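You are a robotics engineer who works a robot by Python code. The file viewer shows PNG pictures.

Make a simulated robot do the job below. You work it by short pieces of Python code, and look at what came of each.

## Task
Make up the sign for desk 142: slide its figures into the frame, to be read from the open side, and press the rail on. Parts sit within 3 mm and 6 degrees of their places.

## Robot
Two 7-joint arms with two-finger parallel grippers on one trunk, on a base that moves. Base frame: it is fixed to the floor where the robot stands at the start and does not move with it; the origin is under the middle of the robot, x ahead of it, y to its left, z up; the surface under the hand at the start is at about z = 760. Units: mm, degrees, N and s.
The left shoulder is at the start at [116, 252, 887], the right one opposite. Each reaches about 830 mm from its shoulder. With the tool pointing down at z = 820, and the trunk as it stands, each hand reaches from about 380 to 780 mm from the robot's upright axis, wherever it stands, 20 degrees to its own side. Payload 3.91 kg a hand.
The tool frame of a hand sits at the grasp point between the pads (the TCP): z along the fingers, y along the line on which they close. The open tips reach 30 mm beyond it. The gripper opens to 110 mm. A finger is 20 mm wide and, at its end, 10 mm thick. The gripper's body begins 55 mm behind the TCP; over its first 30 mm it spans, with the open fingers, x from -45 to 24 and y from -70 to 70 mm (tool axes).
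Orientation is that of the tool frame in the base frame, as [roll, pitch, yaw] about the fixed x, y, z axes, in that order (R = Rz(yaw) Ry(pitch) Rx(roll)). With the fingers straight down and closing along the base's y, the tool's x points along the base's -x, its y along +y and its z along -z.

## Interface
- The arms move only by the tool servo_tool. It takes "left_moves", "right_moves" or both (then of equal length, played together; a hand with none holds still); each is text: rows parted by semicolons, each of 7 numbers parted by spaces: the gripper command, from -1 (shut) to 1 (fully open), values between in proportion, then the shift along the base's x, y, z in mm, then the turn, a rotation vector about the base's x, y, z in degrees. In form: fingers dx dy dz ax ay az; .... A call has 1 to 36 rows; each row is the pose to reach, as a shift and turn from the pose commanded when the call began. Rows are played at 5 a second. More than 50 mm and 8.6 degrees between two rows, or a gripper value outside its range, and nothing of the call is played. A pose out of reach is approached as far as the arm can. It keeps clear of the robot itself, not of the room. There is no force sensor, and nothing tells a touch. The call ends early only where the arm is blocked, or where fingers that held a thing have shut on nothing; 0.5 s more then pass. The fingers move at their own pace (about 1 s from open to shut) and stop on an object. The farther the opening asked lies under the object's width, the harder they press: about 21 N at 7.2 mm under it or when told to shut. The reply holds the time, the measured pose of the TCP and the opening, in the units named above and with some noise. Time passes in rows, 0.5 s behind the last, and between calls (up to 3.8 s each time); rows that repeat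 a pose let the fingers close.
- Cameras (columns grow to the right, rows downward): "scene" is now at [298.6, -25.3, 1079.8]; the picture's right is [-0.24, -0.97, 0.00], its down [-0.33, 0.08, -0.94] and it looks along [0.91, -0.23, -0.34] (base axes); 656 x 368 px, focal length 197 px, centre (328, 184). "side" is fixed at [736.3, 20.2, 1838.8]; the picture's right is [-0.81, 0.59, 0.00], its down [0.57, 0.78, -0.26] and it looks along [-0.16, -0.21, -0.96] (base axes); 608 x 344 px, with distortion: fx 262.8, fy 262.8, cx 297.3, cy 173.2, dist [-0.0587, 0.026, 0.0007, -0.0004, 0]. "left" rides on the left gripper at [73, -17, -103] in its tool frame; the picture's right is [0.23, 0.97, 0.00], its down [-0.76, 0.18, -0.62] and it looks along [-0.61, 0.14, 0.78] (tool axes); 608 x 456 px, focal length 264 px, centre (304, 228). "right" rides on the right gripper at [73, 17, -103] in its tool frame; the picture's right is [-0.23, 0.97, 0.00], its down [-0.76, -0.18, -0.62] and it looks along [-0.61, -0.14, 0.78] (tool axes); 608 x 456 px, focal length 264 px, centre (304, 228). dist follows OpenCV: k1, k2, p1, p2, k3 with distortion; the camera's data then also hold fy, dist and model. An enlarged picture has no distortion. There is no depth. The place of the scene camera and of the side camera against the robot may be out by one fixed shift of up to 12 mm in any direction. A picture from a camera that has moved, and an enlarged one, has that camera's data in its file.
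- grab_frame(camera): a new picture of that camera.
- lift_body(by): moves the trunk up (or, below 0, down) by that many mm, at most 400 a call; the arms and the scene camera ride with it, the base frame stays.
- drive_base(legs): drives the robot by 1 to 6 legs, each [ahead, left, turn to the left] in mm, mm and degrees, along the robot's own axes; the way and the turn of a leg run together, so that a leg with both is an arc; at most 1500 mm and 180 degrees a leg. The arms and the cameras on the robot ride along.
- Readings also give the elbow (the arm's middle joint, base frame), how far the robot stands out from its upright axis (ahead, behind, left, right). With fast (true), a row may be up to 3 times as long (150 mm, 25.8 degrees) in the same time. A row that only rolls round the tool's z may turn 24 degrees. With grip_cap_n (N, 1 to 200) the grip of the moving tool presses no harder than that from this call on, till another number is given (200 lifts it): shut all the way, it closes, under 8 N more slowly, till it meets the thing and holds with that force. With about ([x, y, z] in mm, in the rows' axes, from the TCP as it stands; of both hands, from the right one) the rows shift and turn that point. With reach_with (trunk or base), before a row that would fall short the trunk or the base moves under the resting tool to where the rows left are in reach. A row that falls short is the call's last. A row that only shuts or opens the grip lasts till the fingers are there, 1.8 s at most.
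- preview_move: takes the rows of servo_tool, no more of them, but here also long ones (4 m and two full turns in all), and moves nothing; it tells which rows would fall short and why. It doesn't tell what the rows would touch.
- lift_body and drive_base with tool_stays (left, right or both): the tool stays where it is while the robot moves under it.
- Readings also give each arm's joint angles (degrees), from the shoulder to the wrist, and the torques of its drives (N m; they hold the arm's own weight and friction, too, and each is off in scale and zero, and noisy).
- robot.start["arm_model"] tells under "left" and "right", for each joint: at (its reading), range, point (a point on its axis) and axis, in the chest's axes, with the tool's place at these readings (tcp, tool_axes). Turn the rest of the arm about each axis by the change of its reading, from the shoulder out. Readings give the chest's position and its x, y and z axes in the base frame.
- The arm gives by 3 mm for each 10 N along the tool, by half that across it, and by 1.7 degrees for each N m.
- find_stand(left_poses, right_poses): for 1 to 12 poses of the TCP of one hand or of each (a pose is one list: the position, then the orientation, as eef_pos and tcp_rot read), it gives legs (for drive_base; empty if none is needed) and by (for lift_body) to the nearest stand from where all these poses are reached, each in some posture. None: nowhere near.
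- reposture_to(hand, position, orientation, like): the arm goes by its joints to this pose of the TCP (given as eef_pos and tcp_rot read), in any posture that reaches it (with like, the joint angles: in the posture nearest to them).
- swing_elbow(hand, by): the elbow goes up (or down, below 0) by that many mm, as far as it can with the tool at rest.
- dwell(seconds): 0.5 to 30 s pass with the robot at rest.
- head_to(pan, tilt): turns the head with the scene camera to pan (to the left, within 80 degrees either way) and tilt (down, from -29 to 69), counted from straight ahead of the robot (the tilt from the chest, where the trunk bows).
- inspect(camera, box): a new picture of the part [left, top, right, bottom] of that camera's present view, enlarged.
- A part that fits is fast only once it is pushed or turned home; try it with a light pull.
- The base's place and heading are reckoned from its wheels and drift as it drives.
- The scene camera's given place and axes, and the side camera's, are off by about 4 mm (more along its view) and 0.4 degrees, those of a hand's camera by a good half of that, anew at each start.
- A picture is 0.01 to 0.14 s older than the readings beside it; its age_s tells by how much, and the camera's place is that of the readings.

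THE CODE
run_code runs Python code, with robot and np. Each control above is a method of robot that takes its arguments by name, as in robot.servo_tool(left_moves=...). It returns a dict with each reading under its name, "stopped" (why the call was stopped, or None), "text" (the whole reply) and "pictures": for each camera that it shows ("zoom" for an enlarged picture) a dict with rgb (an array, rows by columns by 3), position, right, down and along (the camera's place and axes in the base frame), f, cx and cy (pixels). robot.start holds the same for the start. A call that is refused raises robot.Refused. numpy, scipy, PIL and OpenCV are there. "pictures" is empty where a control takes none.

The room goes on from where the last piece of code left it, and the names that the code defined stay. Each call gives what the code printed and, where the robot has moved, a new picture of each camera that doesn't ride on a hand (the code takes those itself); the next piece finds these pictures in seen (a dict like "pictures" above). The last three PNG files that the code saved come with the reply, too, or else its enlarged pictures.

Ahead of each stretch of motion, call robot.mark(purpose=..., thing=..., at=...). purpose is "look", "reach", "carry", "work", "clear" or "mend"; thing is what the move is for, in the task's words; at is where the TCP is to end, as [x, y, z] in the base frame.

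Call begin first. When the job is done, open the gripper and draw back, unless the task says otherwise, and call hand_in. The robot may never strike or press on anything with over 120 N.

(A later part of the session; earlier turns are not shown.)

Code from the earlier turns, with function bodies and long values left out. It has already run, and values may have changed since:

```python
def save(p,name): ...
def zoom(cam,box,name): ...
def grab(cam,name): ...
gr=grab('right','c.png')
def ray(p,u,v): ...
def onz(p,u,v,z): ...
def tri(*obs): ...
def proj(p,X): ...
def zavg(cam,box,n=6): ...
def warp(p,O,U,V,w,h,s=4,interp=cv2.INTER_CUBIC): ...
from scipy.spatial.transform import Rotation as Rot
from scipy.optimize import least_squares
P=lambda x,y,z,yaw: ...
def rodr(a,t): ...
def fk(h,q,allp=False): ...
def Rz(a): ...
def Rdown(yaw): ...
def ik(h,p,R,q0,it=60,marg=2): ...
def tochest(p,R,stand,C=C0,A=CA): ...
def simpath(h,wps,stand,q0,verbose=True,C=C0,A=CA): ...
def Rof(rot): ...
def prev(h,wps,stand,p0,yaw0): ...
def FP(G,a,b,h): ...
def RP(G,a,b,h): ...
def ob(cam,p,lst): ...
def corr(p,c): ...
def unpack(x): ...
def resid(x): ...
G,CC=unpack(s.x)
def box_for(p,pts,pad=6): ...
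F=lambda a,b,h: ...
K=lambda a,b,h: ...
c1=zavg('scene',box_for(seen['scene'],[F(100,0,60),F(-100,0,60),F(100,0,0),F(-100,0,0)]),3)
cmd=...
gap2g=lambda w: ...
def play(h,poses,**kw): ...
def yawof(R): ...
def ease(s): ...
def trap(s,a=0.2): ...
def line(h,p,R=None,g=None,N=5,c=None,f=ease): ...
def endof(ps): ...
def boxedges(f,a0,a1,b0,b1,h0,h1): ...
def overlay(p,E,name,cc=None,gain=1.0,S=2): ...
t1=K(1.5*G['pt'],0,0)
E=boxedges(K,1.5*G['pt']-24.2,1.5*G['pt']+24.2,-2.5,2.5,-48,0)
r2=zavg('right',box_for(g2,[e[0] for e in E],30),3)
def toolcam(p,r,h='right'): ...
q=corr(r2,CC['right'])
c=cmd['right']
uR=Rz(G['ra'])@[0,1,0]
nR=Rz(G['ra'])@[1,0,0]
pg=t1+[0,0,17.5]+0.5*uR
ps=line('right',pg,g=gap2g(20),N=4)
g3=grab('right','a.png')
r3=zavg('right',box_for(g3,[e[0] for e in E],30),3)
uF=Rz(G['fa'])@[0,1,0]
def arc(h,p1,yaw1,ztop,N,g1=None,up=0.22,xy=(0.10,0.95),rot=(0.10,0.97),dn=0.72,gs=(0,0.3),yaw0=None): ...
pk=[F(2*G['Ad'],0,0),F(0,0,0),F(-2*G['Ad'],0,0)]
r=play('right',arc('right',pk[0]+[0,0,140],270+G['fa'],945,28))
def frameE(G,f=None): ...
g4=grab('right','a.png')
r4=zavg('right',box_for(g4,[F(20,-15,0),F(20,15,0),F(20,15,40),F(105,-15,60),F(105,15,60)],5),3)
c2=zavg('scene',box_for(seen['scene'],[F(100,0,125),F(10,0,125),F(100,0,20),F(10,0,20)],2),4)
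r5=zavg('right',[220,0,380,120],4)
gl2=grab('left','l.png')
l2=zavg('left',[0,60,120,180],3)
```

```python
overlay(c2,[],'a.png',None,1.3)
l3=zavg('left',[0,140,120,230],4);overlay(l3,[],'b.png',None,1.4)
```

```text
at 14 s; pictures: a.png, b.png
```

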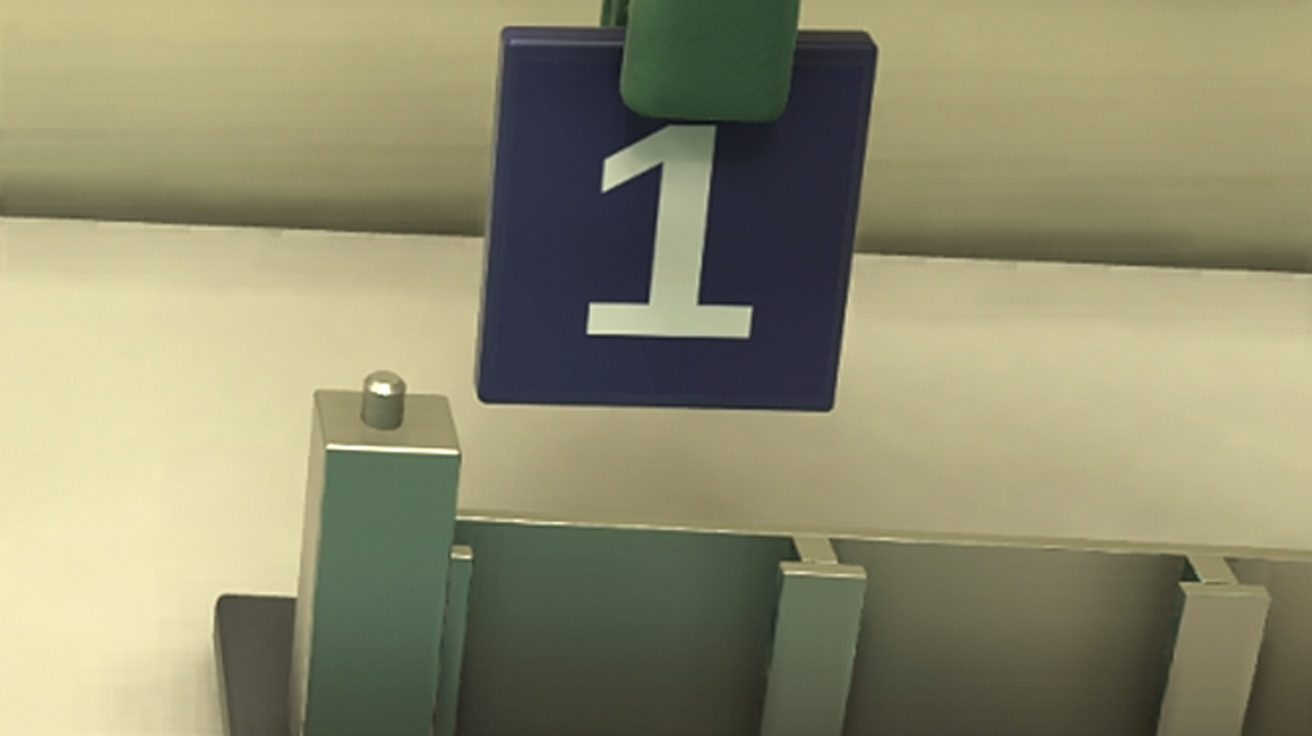

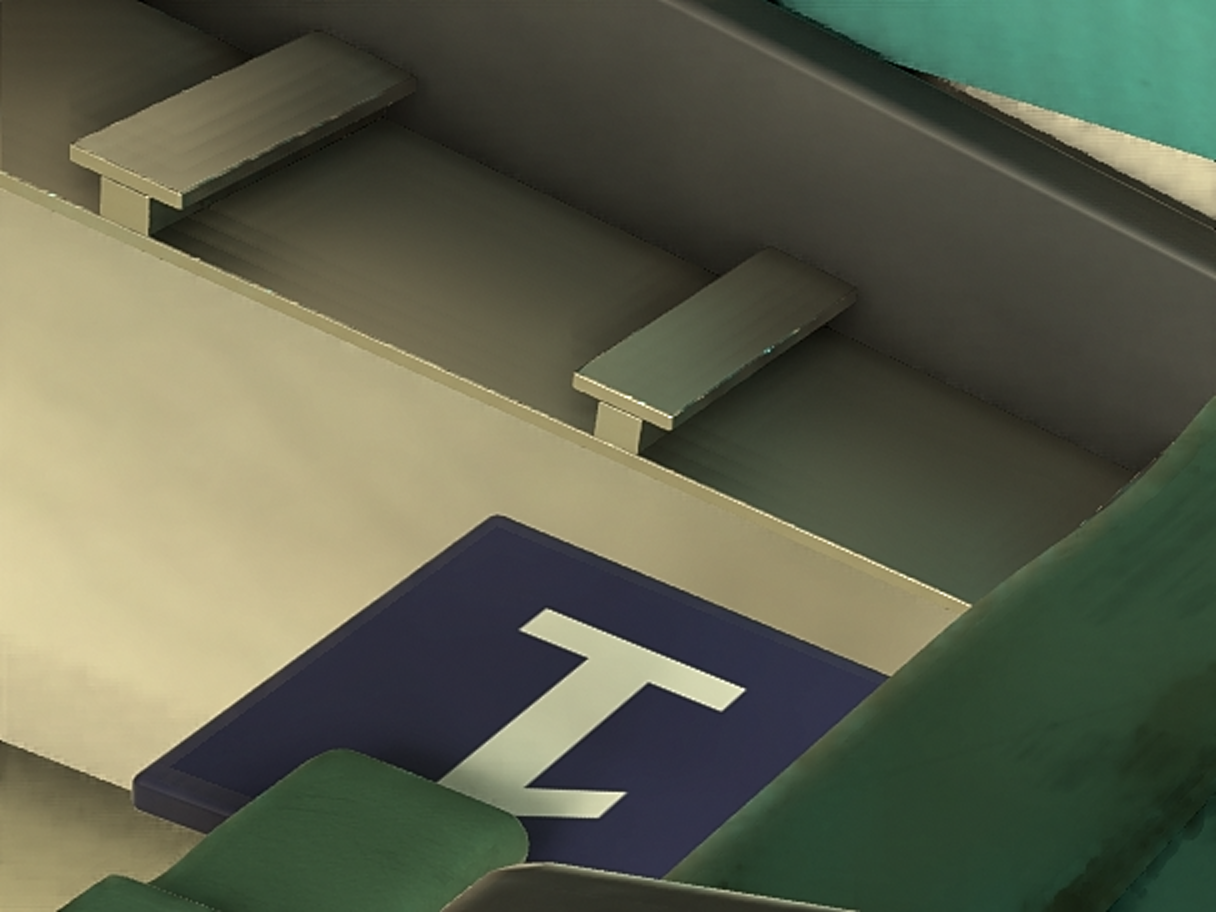

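```python
def samepose(p,ref):
    q=dict(p)
    for k in('position','right','down','along'):q[k]=ref[k]
    return q
def mk(cam,p,lst,S=2,w=1): return [(cam,p,compile(e,'','eval'),(a+.5)/S-.5,(b+.5)/S-.5,e,w) for e,a,b in lst]
def fit(O,P0,free,prior,csig,verbose=True):
    cams=sorted({o[0] for o in O});nk=len(free)
    def unpack(x):
        P=dict(P0);P.update(zip(free,x[:nk]));return P,{c:x[nk+6*i:nk+6*i+6] for i,c in enumerate(cams)}
    def res(x):
        P,C=unpack(x);env=dict(P);env['F']=lambda a,b,h:FP(P,a,b,h);env['K']=lambda a,b,h:RP(P,a,b,h)
        Rt=Rz(P['fa'])@Rot.from_rotvec([P['rb'],P['ra_'],P['rh']],degrees=True).as_matrix()
        env['T']=lambda a,b,h:FP(P,P['ta'],P['tb'],P['th'])+Rt@[b,a,h]
        r=[(proj(corr(p,C[c]),eval(e,env))-[u_,v_])*w for c,p,e,u_,v_,_,w in O]
        return np.r_[np.ravel(r),np.ravel([(C[c]-CC[c.split('_')[0]])/csig for c in cams]),[(P[k]-P0[k])/s for k,s in prior.items()]]
    s=least_squares(res,np.r_[[P0[k] for k in free],np.ravel([CC[c.split('_')[0]] for c in cams])],loss='soft_l1')
    P,C=unpack(s.x);r=res(s.x)[:2*len(O)].reshape(-1,2)
    sd=np.sqrt(np.diag(np.linalg.pinv(s.jac.T@s.jac)))
    if verbose:
        print({k:(round(float(P[k]),2),round(float(d),2)) for k,d in zip(free,sd)},'rms %.2f'%r.std());print(C)
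        for o,e in zip(O,r):
            if np.linalg.norm(e)>1.8:print(o[0],o[5],e)
    return P,C
OR=mk('right',r4,[('F(Ad-wd,g,Hw)',532,212),('F(Ad-wd,-g,Hw)',588,199),('F(Ad+wd,-g,Hw)',598,246),('F(Ad+wd,g,Hw)',543,259),('F(Ad-wl,-g,Hw)',583,168),('F(Ad-wl,-g-tw,Hw)',605,163),('F(Ad+wl,-g-tw,Hw)',627,267),('F(Ad+wl,-g,Hw)',606,272),('F(Ad-wl,-g-tw,0)',602,93),('F(Ai-wl+wd,-g,Hw)',682,611),('F(Ai,-g,Hw)',686,632),('F(Ai,-g-tw,Hw)',705,628),('F(Ai-wl+wd,-g-tw,0)',688,494)])
OR+=mk('right',r5,[('F(-Ad-wd,g,Hw)',370,48),('F(-Ad-wd,-g,Hw)',450,25),('F(-Ad+wd,-g,Hw)',469,105),('F(-Ad+wd,g,Hw)',390,128),('F(-Ad+wl,-g,Hw)',482,156),('F(-Ad+wl,-g-tw,Hw)',516,146)])
OS=mk('scene',c2,[('F(Ao,-Dp,Hp)',326,447),('F(Ai,-Dp,Hp)',461,452),('F(Ao,Dp,Hp)',315,391),('F(Ai,Dp,Hp)',447,395),('F(Ad+wl,-g-tw,Hw)',781,571),('F(Ad-wl,-g-tw,Hw)',866,574),('F(-Ad+wl,-g-tw,Hw)',1184,590),('F(-Ad-wl,-g-tw,Hw)',1270,594),('F(Ad+wd,g,Hw)',793,537),('F(Ad-wd,g,Hw)',829,539)])
OS+=mk('scene',samepose(c1,c2),[('F(Ao,-Dp,0)',49,232),('F(Ai,-Dp,0)',95,234),('F(-Ai,-Dp,Hp)',579,127),('F(-Ao,-Dp,Hp)',634,130),('F(-Ai,Dp,Hp)',557,104),('F(-Ao,Dp,Hp)',613,106),('F(-Ai,-Dp,0)',548,261),('F(-Ao,-Dp,0)',598,264)],1)
OL=mk('left',l3,[('F(-Ad-wl,-g-tw,Hw)',70,146),('F(-Ad+wl,-g-tw,Hw)',181,196),('F(-Ad+wl,-g,Hw)',181,208),('F(-Ad-wl,-g-tw,0)',316,30),('F(-Ad+wl,-g-tw,0)',415,77),('F(-Ad-wd,g,Hw)',100,214),('F(-Ad+wd,g,Hw)',148,235),('F(Ad-wl,-g-tw,Hw)',574,374),('F(Ad+wl,-g-tw,Hw)',672,419),('F(Ad-wl,-g-tw,0)',769,246),('F(Ad+wl,-g-tw,0)',857,289),('F(Ad-wd,g,Hw)',594,434),('F(Ad+wd,g,Hw)',638,454)])
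OT=mk('right',r4,[('T(-W,Th,0)',539,312),('T(-W,-Th,0)',591,300),('T(-W,Th,Ht)',524,546),('T(-W,-Th,Ht)',590,532)])
OT+=mk('scene',c2,[('T(W,-Th,0)',479,403),('T(-W,-Th,0)',833,412),('T(W,-Th,Ht)',505,41),('T(-W,-Th,Ht)',878,47),('T(W,Th,Ht)',501,27)])
OT+=mk('left',l3,[('T(-W,-Th,0)',497,513),('T(-W,-Th,Ht)',131,780),('T(-W,Th,Ht)',132,805)])
P0=dict(G,ta=55.7,tb=0,th=66,rb=0,ra_=0,rh=0,Ht=56)
tp=['ta','tb','th','rb','ra_','rh']
cs=np.array([4,4,4,.3,.3,.3])
P1,C1=fit(OR+OS+OL+OT,P0,tp+['Ai','Ao','Dp','Hp','Hw','g','tw','Ad','wd','wl','W','Th','Ht'],dict(Ao=.3,Ai=.3,Ad=.2),cs)
```

```text
{'ta': (53.78, 0.21), 'tb': (-0.06, 0.37), 'th': (63.26, 0.38), 'rb': (-1.02, 0.19), 'ra_': (0.15, 0.32), 'rh': (0.35, 0.67), 'Ai': (81.07, 0.2), 'Ao': (99.98, 0.24), 'Dp': (7.66, 0.18), 'Hp': (57.41, 0.31), 'Hw': (38.97, 0.23), 'g': (3.3, 0.06), 'tw': (2.61, 0.13), 'Ad': (27.86, 0.08), 'wd': (2.55, 0.05), 'wl': (5.8, 0.06), 'W': (24.55, 0.15), 'Th': (2.65, 0.09), 'Ht': (56.85, 0.32)} rms 0.80
{'left': array([ 0.45, -1.6 ,  2.25, -0.43,  0.13,  0.04]), 'right': array([-1.69, -1.76, -4.23, -0.19,  0.03,  0.43]), 'scene': array([ 3.64,  2.92, -2.29, -0.22, -0.66,  0.38])}
right F(-Ad+wl,-g-tw,Hw) [-1.8   0.23]
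scene F(Ao,-Dp,0) [-4.34  0.84]
scene F(-Ai,-Dp,0) [-4.64 -0.36]
at 14 s; pictures: none, as the robot has not moved
```

```python
OS=[o for o in OS if o[5] not in('F(Ao,-Dp,0)','F(-Ai,-Dp,0)')]
P1,C1=fit(OR+OS+OL+OT,P0,tp+['Ai','Ao','Dp','Hp','Hw','g','tw','Ad','wd','wl','W','Th','Ht'],dict(Ao=.3,Ai=.3,Ad=.2),cs)
def tileE(P):
    Rt=Rz(P['fa'])@Rot.from_rotvec([P['rb'],P['ra_'],P['rh']],degrees=True).as_matrix()
    return boxedges(lambda a,b,h:FP(P,P['ta'],P['tb'],P['th'])+Rt@[b,a,h],-P['W'],P['W'],-P['Th'],P['Th'],0,P['Ht'])
overlay(c2,frameE(P1)+tileE(P1),'a.png',C1['scene'],1.3)
overlay(r4,frameE(P1)+tileE(P1),'b.png',C1['right'],1.5)
```

```text
{'ta': (53.77, 0.21), 'tb': (-0.04, 0.36), 'th': (63.33, 0.4), 'rb': (-1.04, 0.19), 'ra_': (0.15, 0.32), 'rh': (0.31, 0.66), 'Ai': (81.0, 0.2), 'Ao': (100.06, 0.23), 'Dp': (7.6, 0.19), 'Hp': (57.5, 0.33), 'Hw': (39.03, 0.24), 'g': (3.3, 0.06), 'tw': (2.6, 0.13), 'Ad': (27.85, 0.08), 'wd': (2.55, 0.05), 'wl': (5.8, 0.05), 'W': (24.54, 0.15), 'Th': (2.64, 0.09), 'Ht': (56.84, 0.31)} rms 0.55
{'left': array([ 0.23, -1.38,  2.15, -0.41,  0.15,  0.05]), 'right': array([-1.66, -1.66, -4.13, -0.15,  0.03,  0.43]), 'scene': array([ 2.83,  2.48, -1.56, -0.28, -0.54,  0.37])}
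right F(-Ad+wl,-g-tw,Hw) [-1.86  0.24]
scene F(Ai,-Dp,0) [-0.13  1.82]
at 14 s; pictures: a.png, b.png
```

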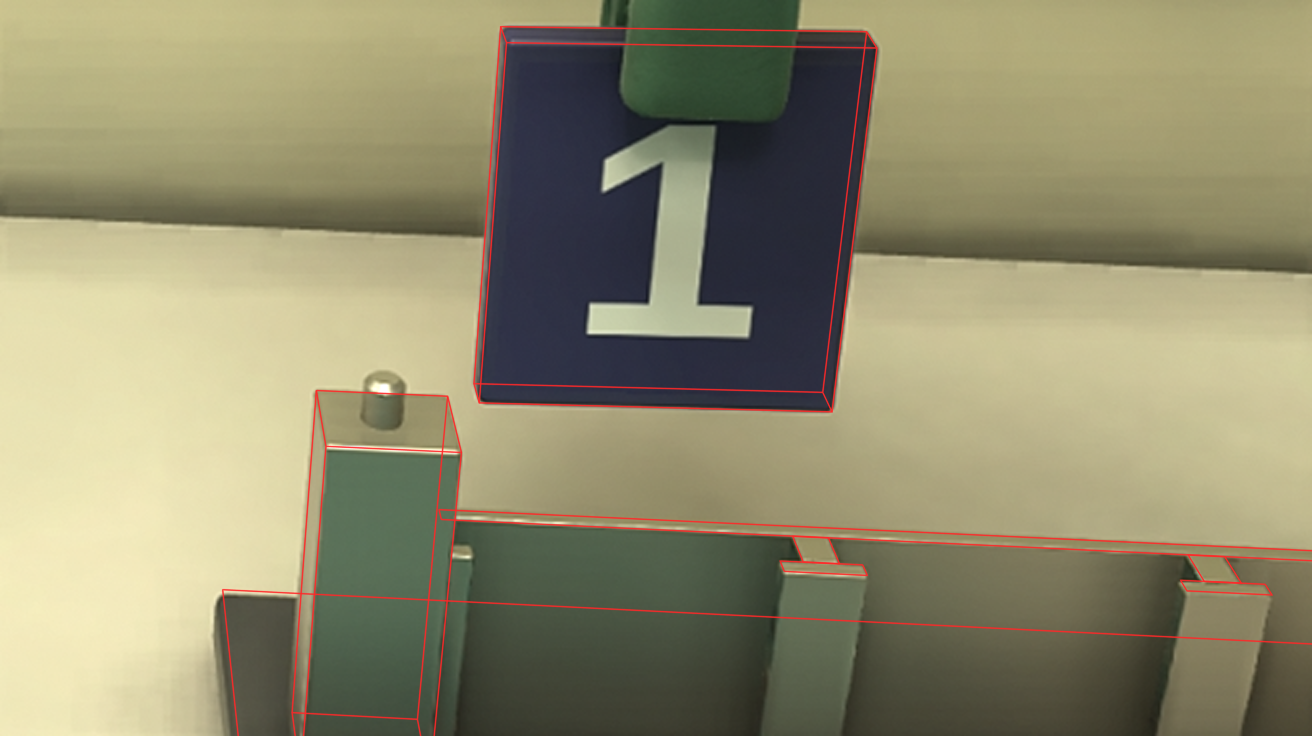

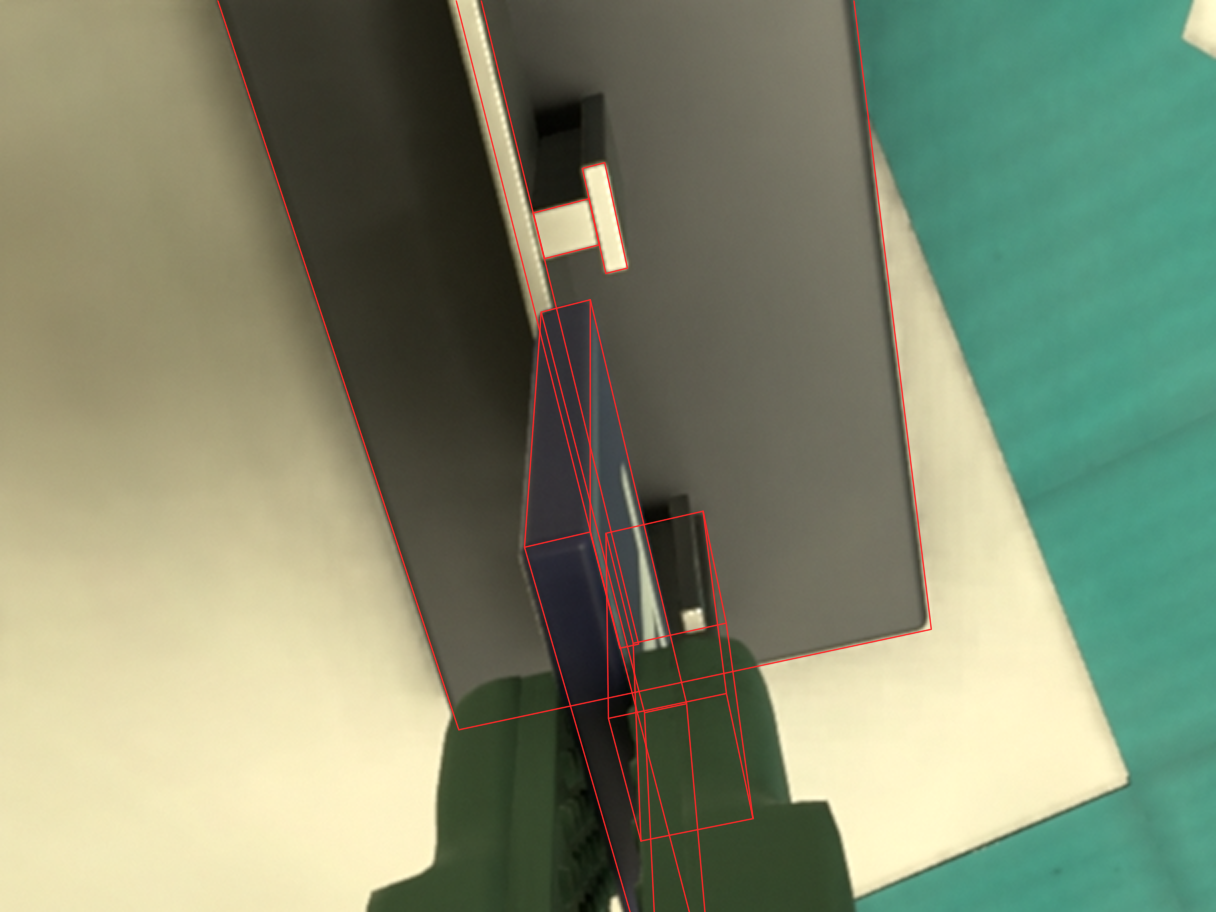

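```python
G.update({k:P1[k] for k in ['Ai','Ao','Dp','Hp','Hw','g','tw','Ad','wd','wl','W','Th']});G['Ht']=56.9
RF=Rz(G['fa'])
def adj(h,d_abh,rot_bah=(0,0,0),below=74):
    c=cmd[h];Rr=Rot.from_rotvec(RF@np.array(rot_bah,float),degrees=True).as_matrix()
    piv=c['p']-[0,0,below]
    return piv+RF@[d_abh[1],d_abh[0],d_abh[2]]+Rr@(c['p']-piv),Rr@c['R']
hov1=dict(cmd['right'])
p,R=adj('right',[1.9,0,-21.3],[0.95,-0.1,-0.2])
r=play('right',line('right',p,R,N=4))
def looks(ta,th):
    g=robot.grab_frame(camera='right')['pictures']['right']
    rr=zavg('right',box_for(g,[F(ta-38,-15,0),F(ta-38,15,0),F(ta-38,15,40),F(ta+30,-15,45),F(ta+30,15,45)],3),3)
    s=robot.grab_frame(camera='scene')['pictures']['scene']
    cc=samepose(zavg('scene',box_for(s,[F(ta+40,0,th+62),F(ta-40,0,th+62),F(ta+40,0,min(20,th-5)),F(ta-40,0,min(20,th-5))],2),3),c2)
    return rr,cc
r6,c3=looks(55.7,42)
Pn=dict(P1,ta=55.7,tb=0,th=42,rb=0,ra_=0,rh=0)
overlay(c3,tileE(Pn),'a.png',C1['scene'],1.3)
overlay(r6,[],'b.png',C1['right'],1.5)
l4=samepose(zavg('left',[0,140,120,230],3),l3);overlay(l4,tileE(Pn),'c.png',C1['left'],1.4)
```

```text
t 15.4 stopped None pos [759.2, -255.3, 894.0] err [ 2.14  0.96 -1.19] [ 0.12  0.16 -0.17] gap 4.9 
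 q [-11.1, 145.0, 62.2, 74.8, 120.3, -93.0, -33.8] tq [16.33, 1.86, 7.01, -3.16, 0.17, 0.32, 0.1] chest [235.6, 14.6, 901.7]
NOTE ["right joints allow a turn about the tool's z of: [200.0, -140.0]"]
at 15 s; pictures: scene, side, a.png, b.png, c.png
```

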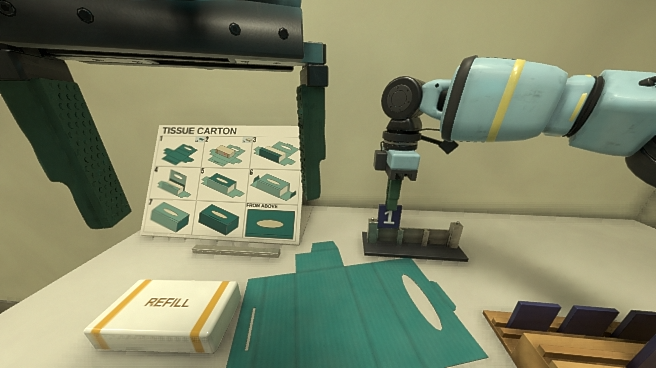

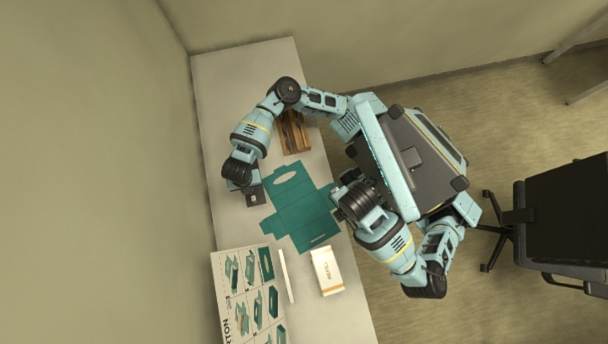

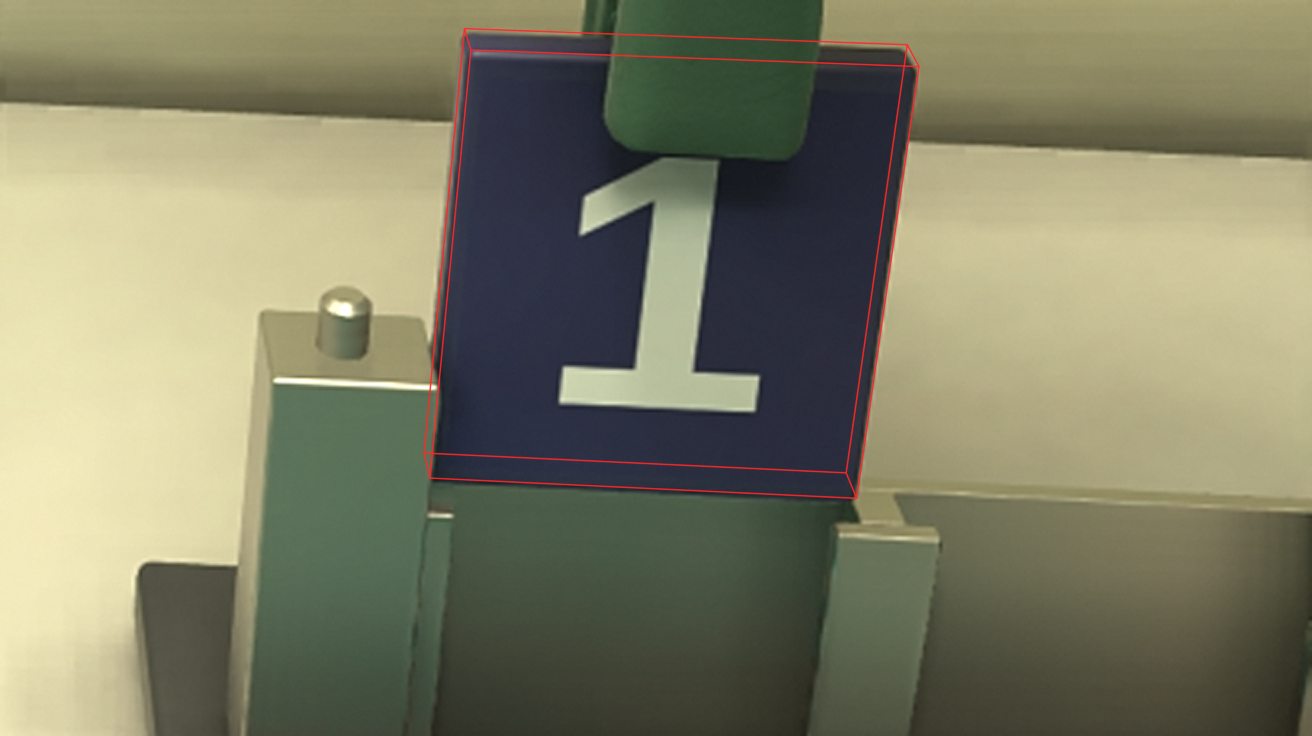

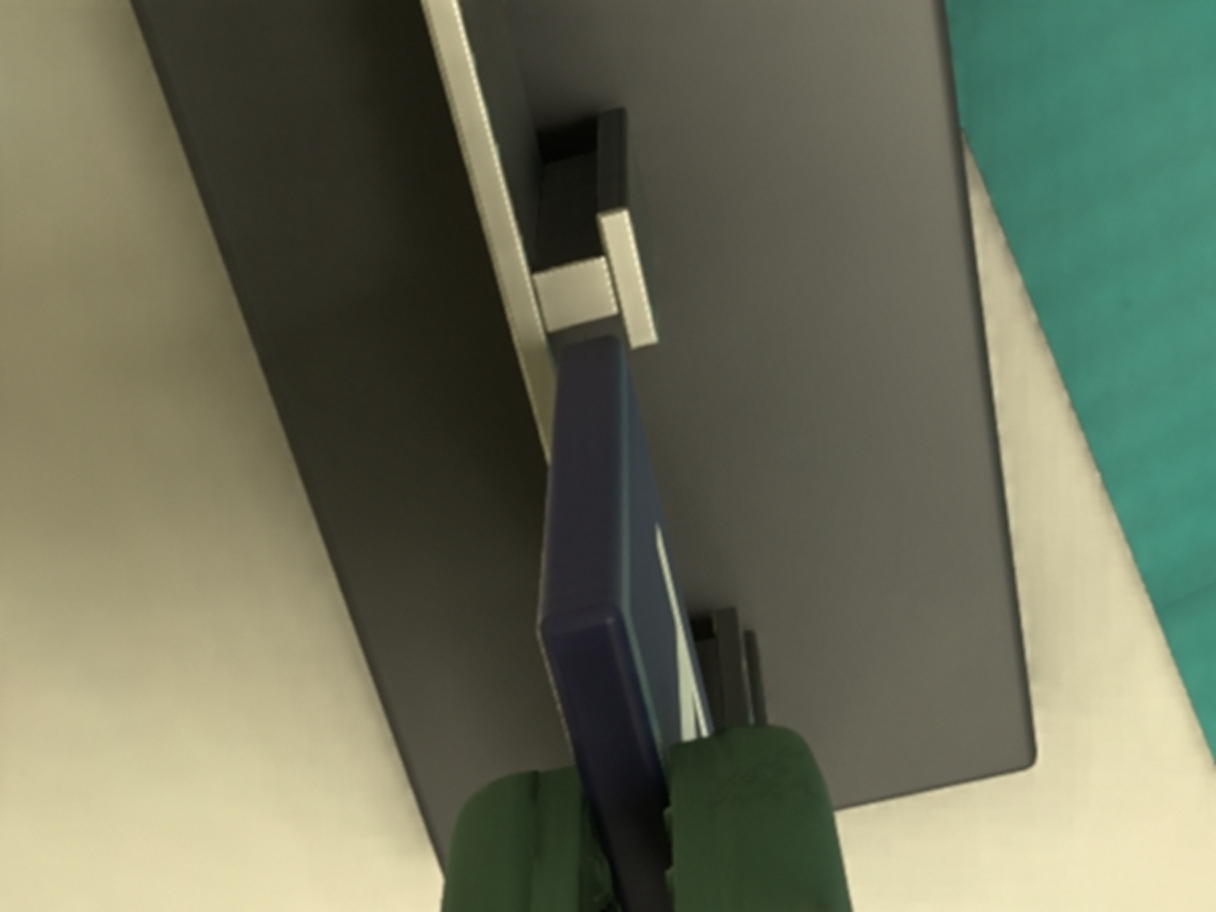

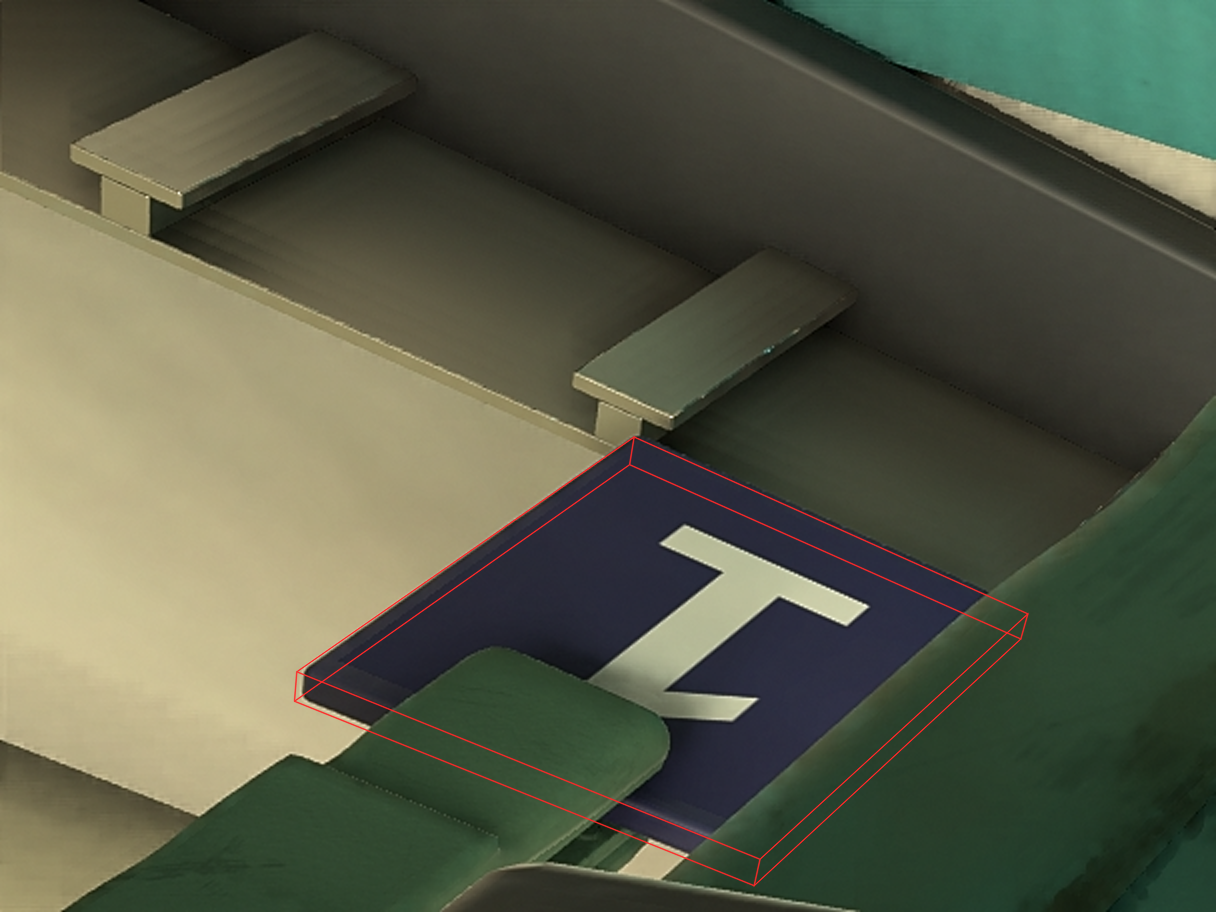

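```python
mouth1=dict(cmd['right'])
p,R=adj('right',[0,0,-41.2])
r=play('right',line('right',p,R,N=8))
r7,c4=looks(55.7,0)
Pn=dict(P1,ta=55.7,tb=0,th=0,rb=0,ra_=0,rh=0)
overlay(c4,tileE(Pn)+frameE(G),'a.png',C1['scene'],1.3,1)
overlay(r7,[],'b.png',C1['right'],1.5,1)
```

```text
t 17.2 stopped None pos [757.1, -256.4, 851.9] err [ 0.04 -0.14 -2.09] [ 0.12  0.16 -0.17] gap 4.9 
 q [-13.5, 143.3, 60.7, 79.2, 118.5, -88.1, -32.1] tq [16.93, 1.27, 7.02, -2.89, 0.22, 0.24, 0.09] chest [235.6, 14.6, 901.7]
NOTE ["right joints allow a turn about the tool's z of: [200.0, -140.0]"]
at 17 s; pictures: scene, side, a.png, b.png
```

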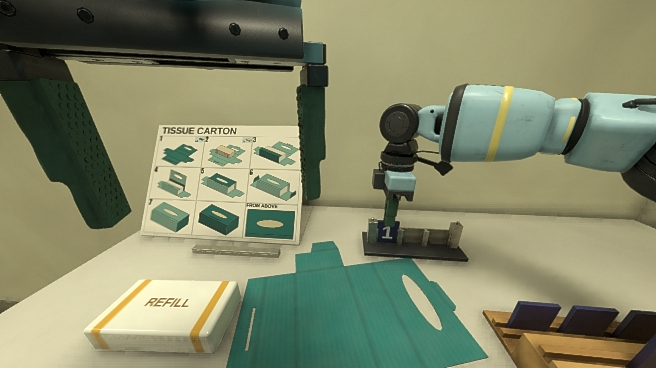

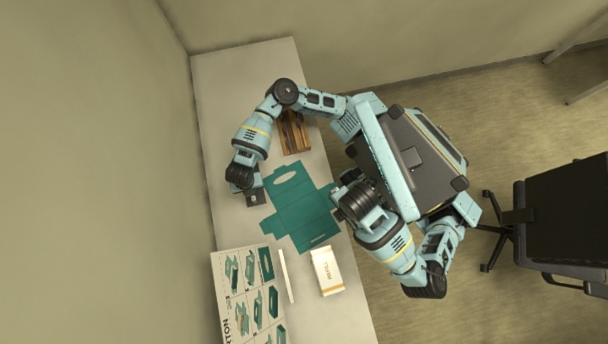

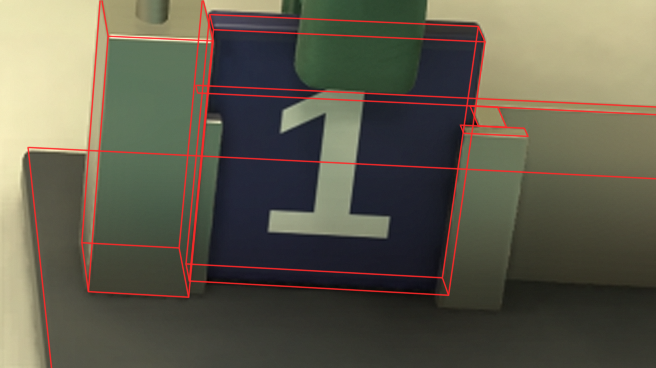

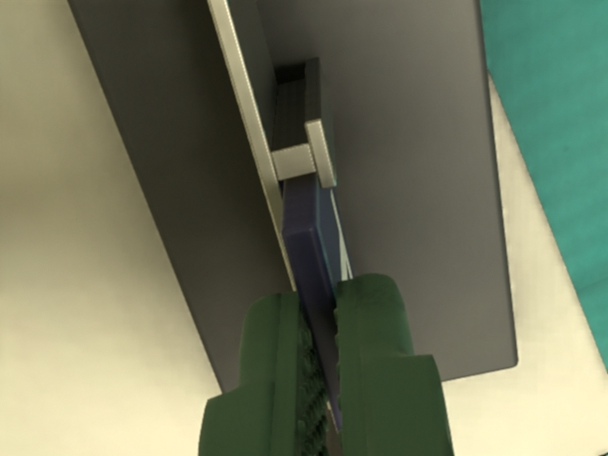

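```python
home1=dict(cmd['right']);c=cmd['right']
t4=K(-1.5*G['pt'],0,0)
robot.mark(purpose='clear',thing='figure 1',at=[float(c['p'][0]),float(c['p'][1]),float(c['p'][2])])
r=play('right',[(c['p'],c['R'],gap2g(26))])
robot.mark(purpose='reach',thing='figure 4',at=[float(t4[0]),float(t4[1]),888])
r=play('right',arc('right',t4+[0,0,48],90+G['ra'],935,28,up=0.25,xy=(0.11,0.97),rot=(0.11,0.98)))
g8=grab('right','a.png')
E=boxedges(K,-1.5*G['pt']-24.5,-1.5*G['pt']+24.5,-2.6,2.6,-57,0)
r8=zavg('right',box_for(g8,[e[0] for e in E],30),3);overlay(r8,E,'b.png',CC['right'],1.5)
c5=samepose(zavg('scene',box_for(seen['scene'],[F(110,0,70),F(-110,0,70),F(110,-40,0),F(-110,-40,0)],2),3),c2)
overlay(c5,tileE(Pn),'c.png',C1['scene'],1.3)
```

```text
t 17.8 stopped None pos [757.2, -256.5, 851.9] err [ 0.14 -0.24 -2.09] [ 0.12  0.16 -0.17] gap 26.1 
 q [-13.5, 143.3, 60.7, 79.2, 118.5, -88.1, -32.1] tq [16.72, 1.79, 6.84, -3.4, 0.21, 0.2, 0.1] chest [235.6, 14.6, 901.7]
NOTE ["right joints allow a turn about the tool's z of: [200.0, -140.0]"]
max step [28.15  8.41]
t 23.7 stopped None pos [393.0, -502.1, 919.2] err [0.92 0.95 0.33] [-0.35 -0.07  0.01] gap 26.1 
 q [92.9, 135.1, -32.7, 119.7, 126.5, -98.1, 113.7] tq [-1.34, 6.41, 6.1, -3.93, 0.24, 0.29, 0.02] chest [235.7, 14.7, 901.4]
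NOTE ["right joints allow a turn about the tool's z of: [60.0, -290.0]"]
at 24 s; pictures: scene, side, a.png, b.png, c.png
```

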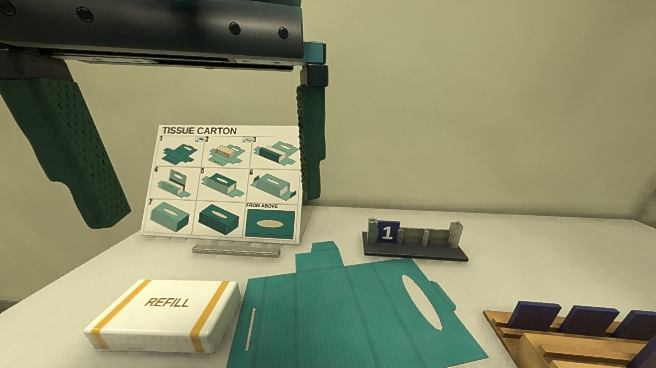

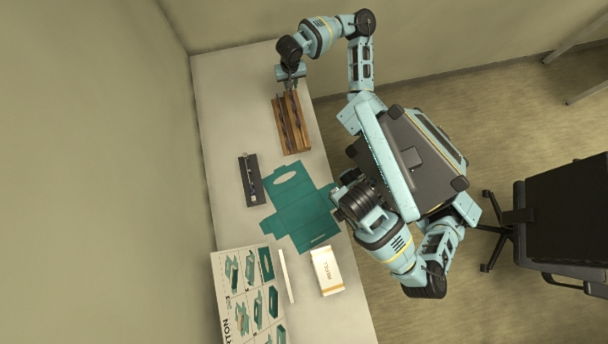

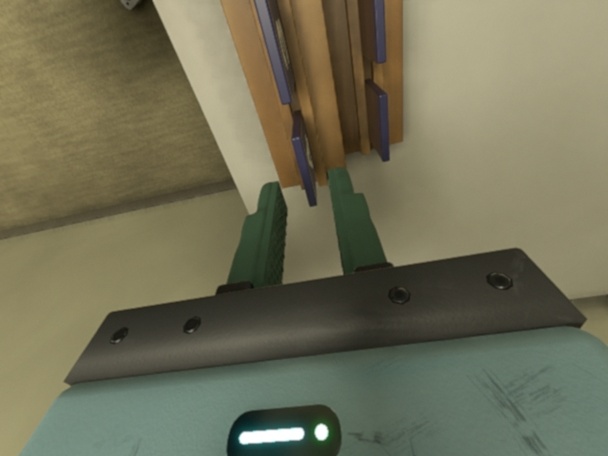

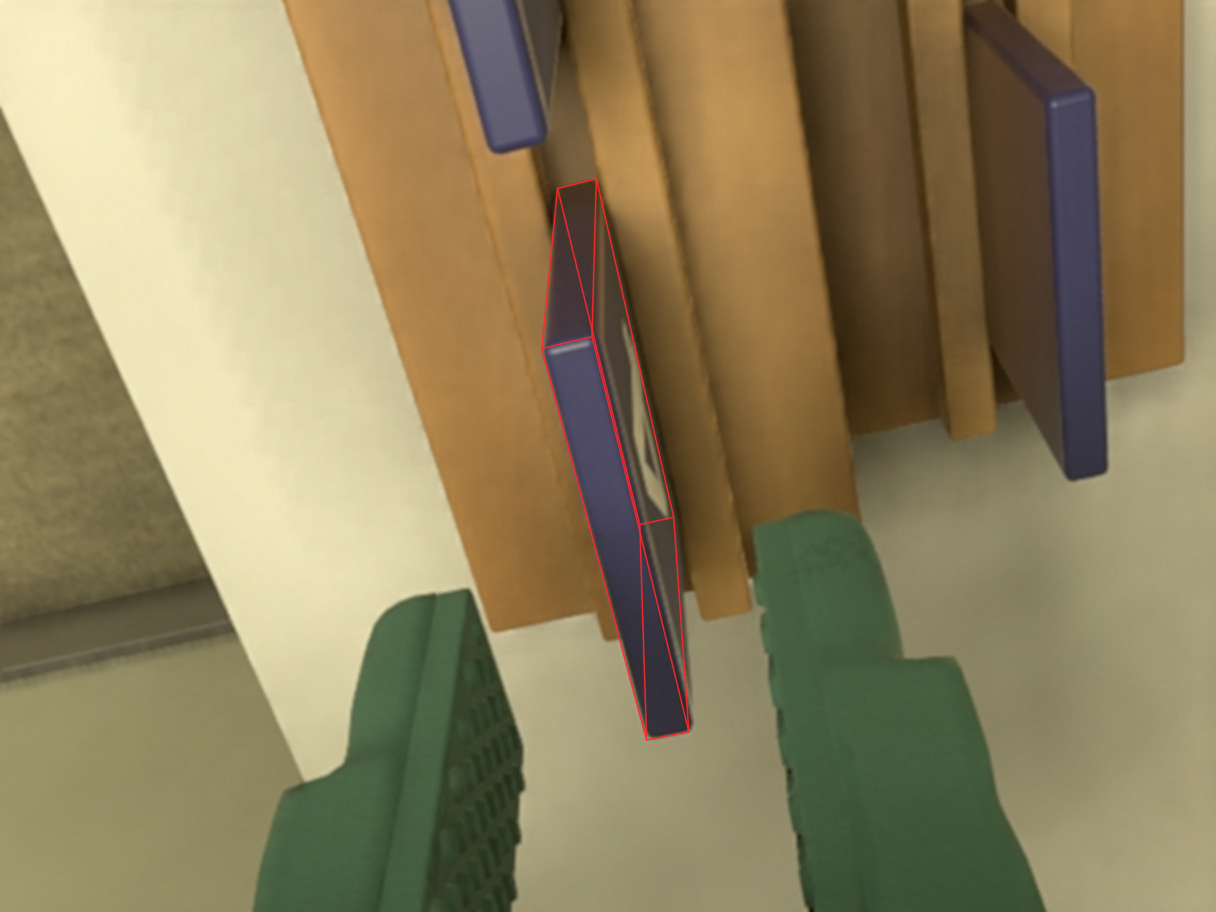

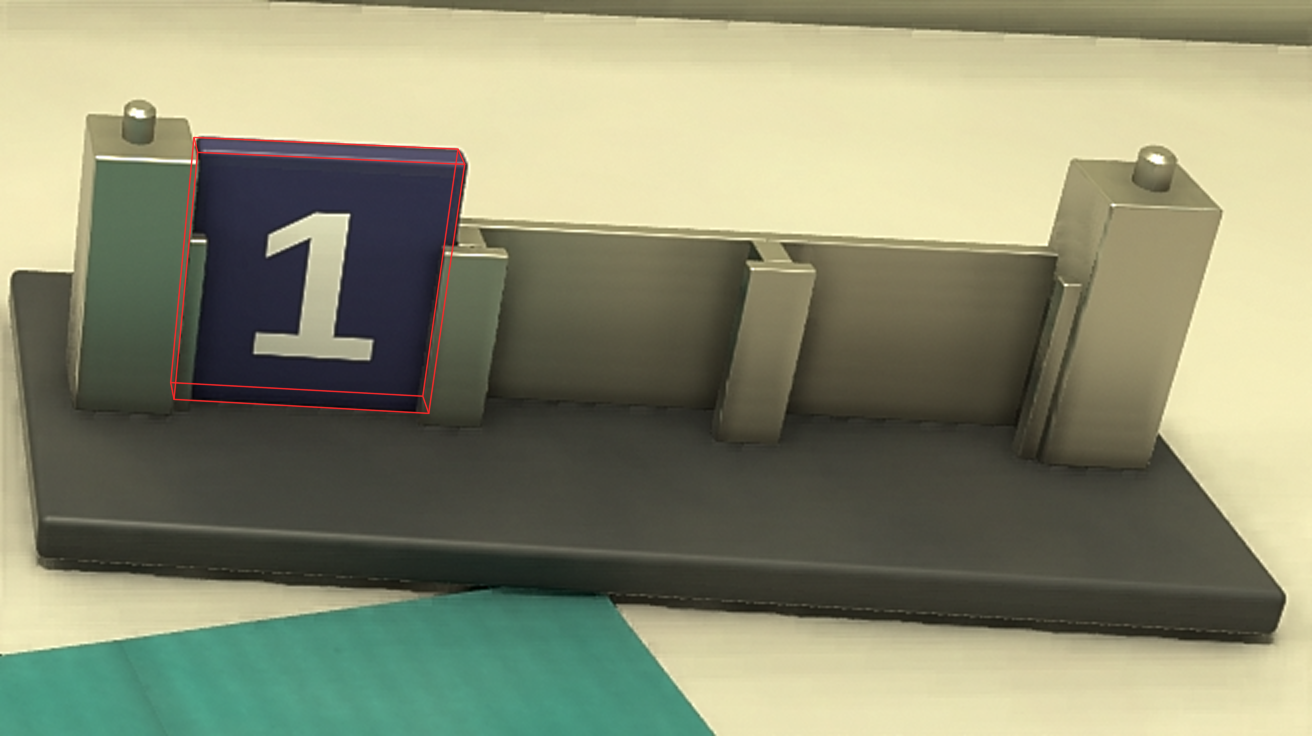

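```python
q=corr(r8,CC['right']);c=cmd['right']
for uv in((283.5,172),(334,367)):
    X=onz(q,*uv,t4[2]);print('tile end in tool',c['R'].T@(X-c['p']))
pg=t4+[0,0,17.5]-0.5*nR
ps=line('right',pg,g=gap2g(20),N=4)
r=play('right',ps+[(pg,ps[-1][1],-1.0)])
assert 3.5<r['right_finger_gap']<6.5
tgt=mouth1['p']-2*G['Ad']*uF+[0,0,3]+0.6*uF
robot.mark(purpose='carry',thing='figure 4',at=[float(tgt[0]),float(tgt[1]),854])
ps=arc('right',tgt,yawof(mouth1['R']),955,32,up=0.22,xy=(0.14,0.86),rot=(0.12,0.89),dn=0.72)
r=play('right',ps)
r9,c6=looks(0,45)
Pn=dict(P1,ta=0,tb=0,th=44.5,rb=0,ra_=0,rh=0)
overlay(c6,tileE(Pn),'a.png',C1['scene'],1.3)
overlay(r9,[],'b.png',C1['right'],1.5)
l5=samepose(zavg('left',[0,120,120,210],3),l3);overlay(l5,tileE(Pn),'c.png',C1['left'],1.4)
```

```text
tile end in tool [24.24  0.05 48.  ]
tile end in tool [-24.39   0.18  48.  ]
t 25.4 stopped None pos [391.4, -503.3, 886.8] err [-0.22 -0.45 -1.57] [-0.22 -0.01  0.11] gap 5.1 
 q [94.9, 134.9, -38.3, 123.3, 123.6, -94.0, 114.1] tq [-1.87, 6.19, 6.39, -3.93, 0.25, 0.21, 0.04] chest [235.7, 14.6, 901.4]
NOTE ["right joints allow a turn about the tool's z of: [60.0, -290.0]"]
max step [26.45  8.31]
t 32.3 stopped None pos [737.0, -307.6, 897.0] err [ 0.96 -0.41 -1.19] [-0.05  0.13 -0.37] gap 5.0 
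 q [-2.4, 140.9, 50.1, 79.1, 124.5, -90.4, -39.3] tq [14.91, 3.58, 6.91, -3.93, 0.24, 0.13, 0.07] chest [235.8, 14.6, 901.1]
NOTE ["right joints allow a turn about the tool's z of: [210.0, -140.0]"]
at 32 s; pictures: scene, side, a.png, b.png, c.png
```

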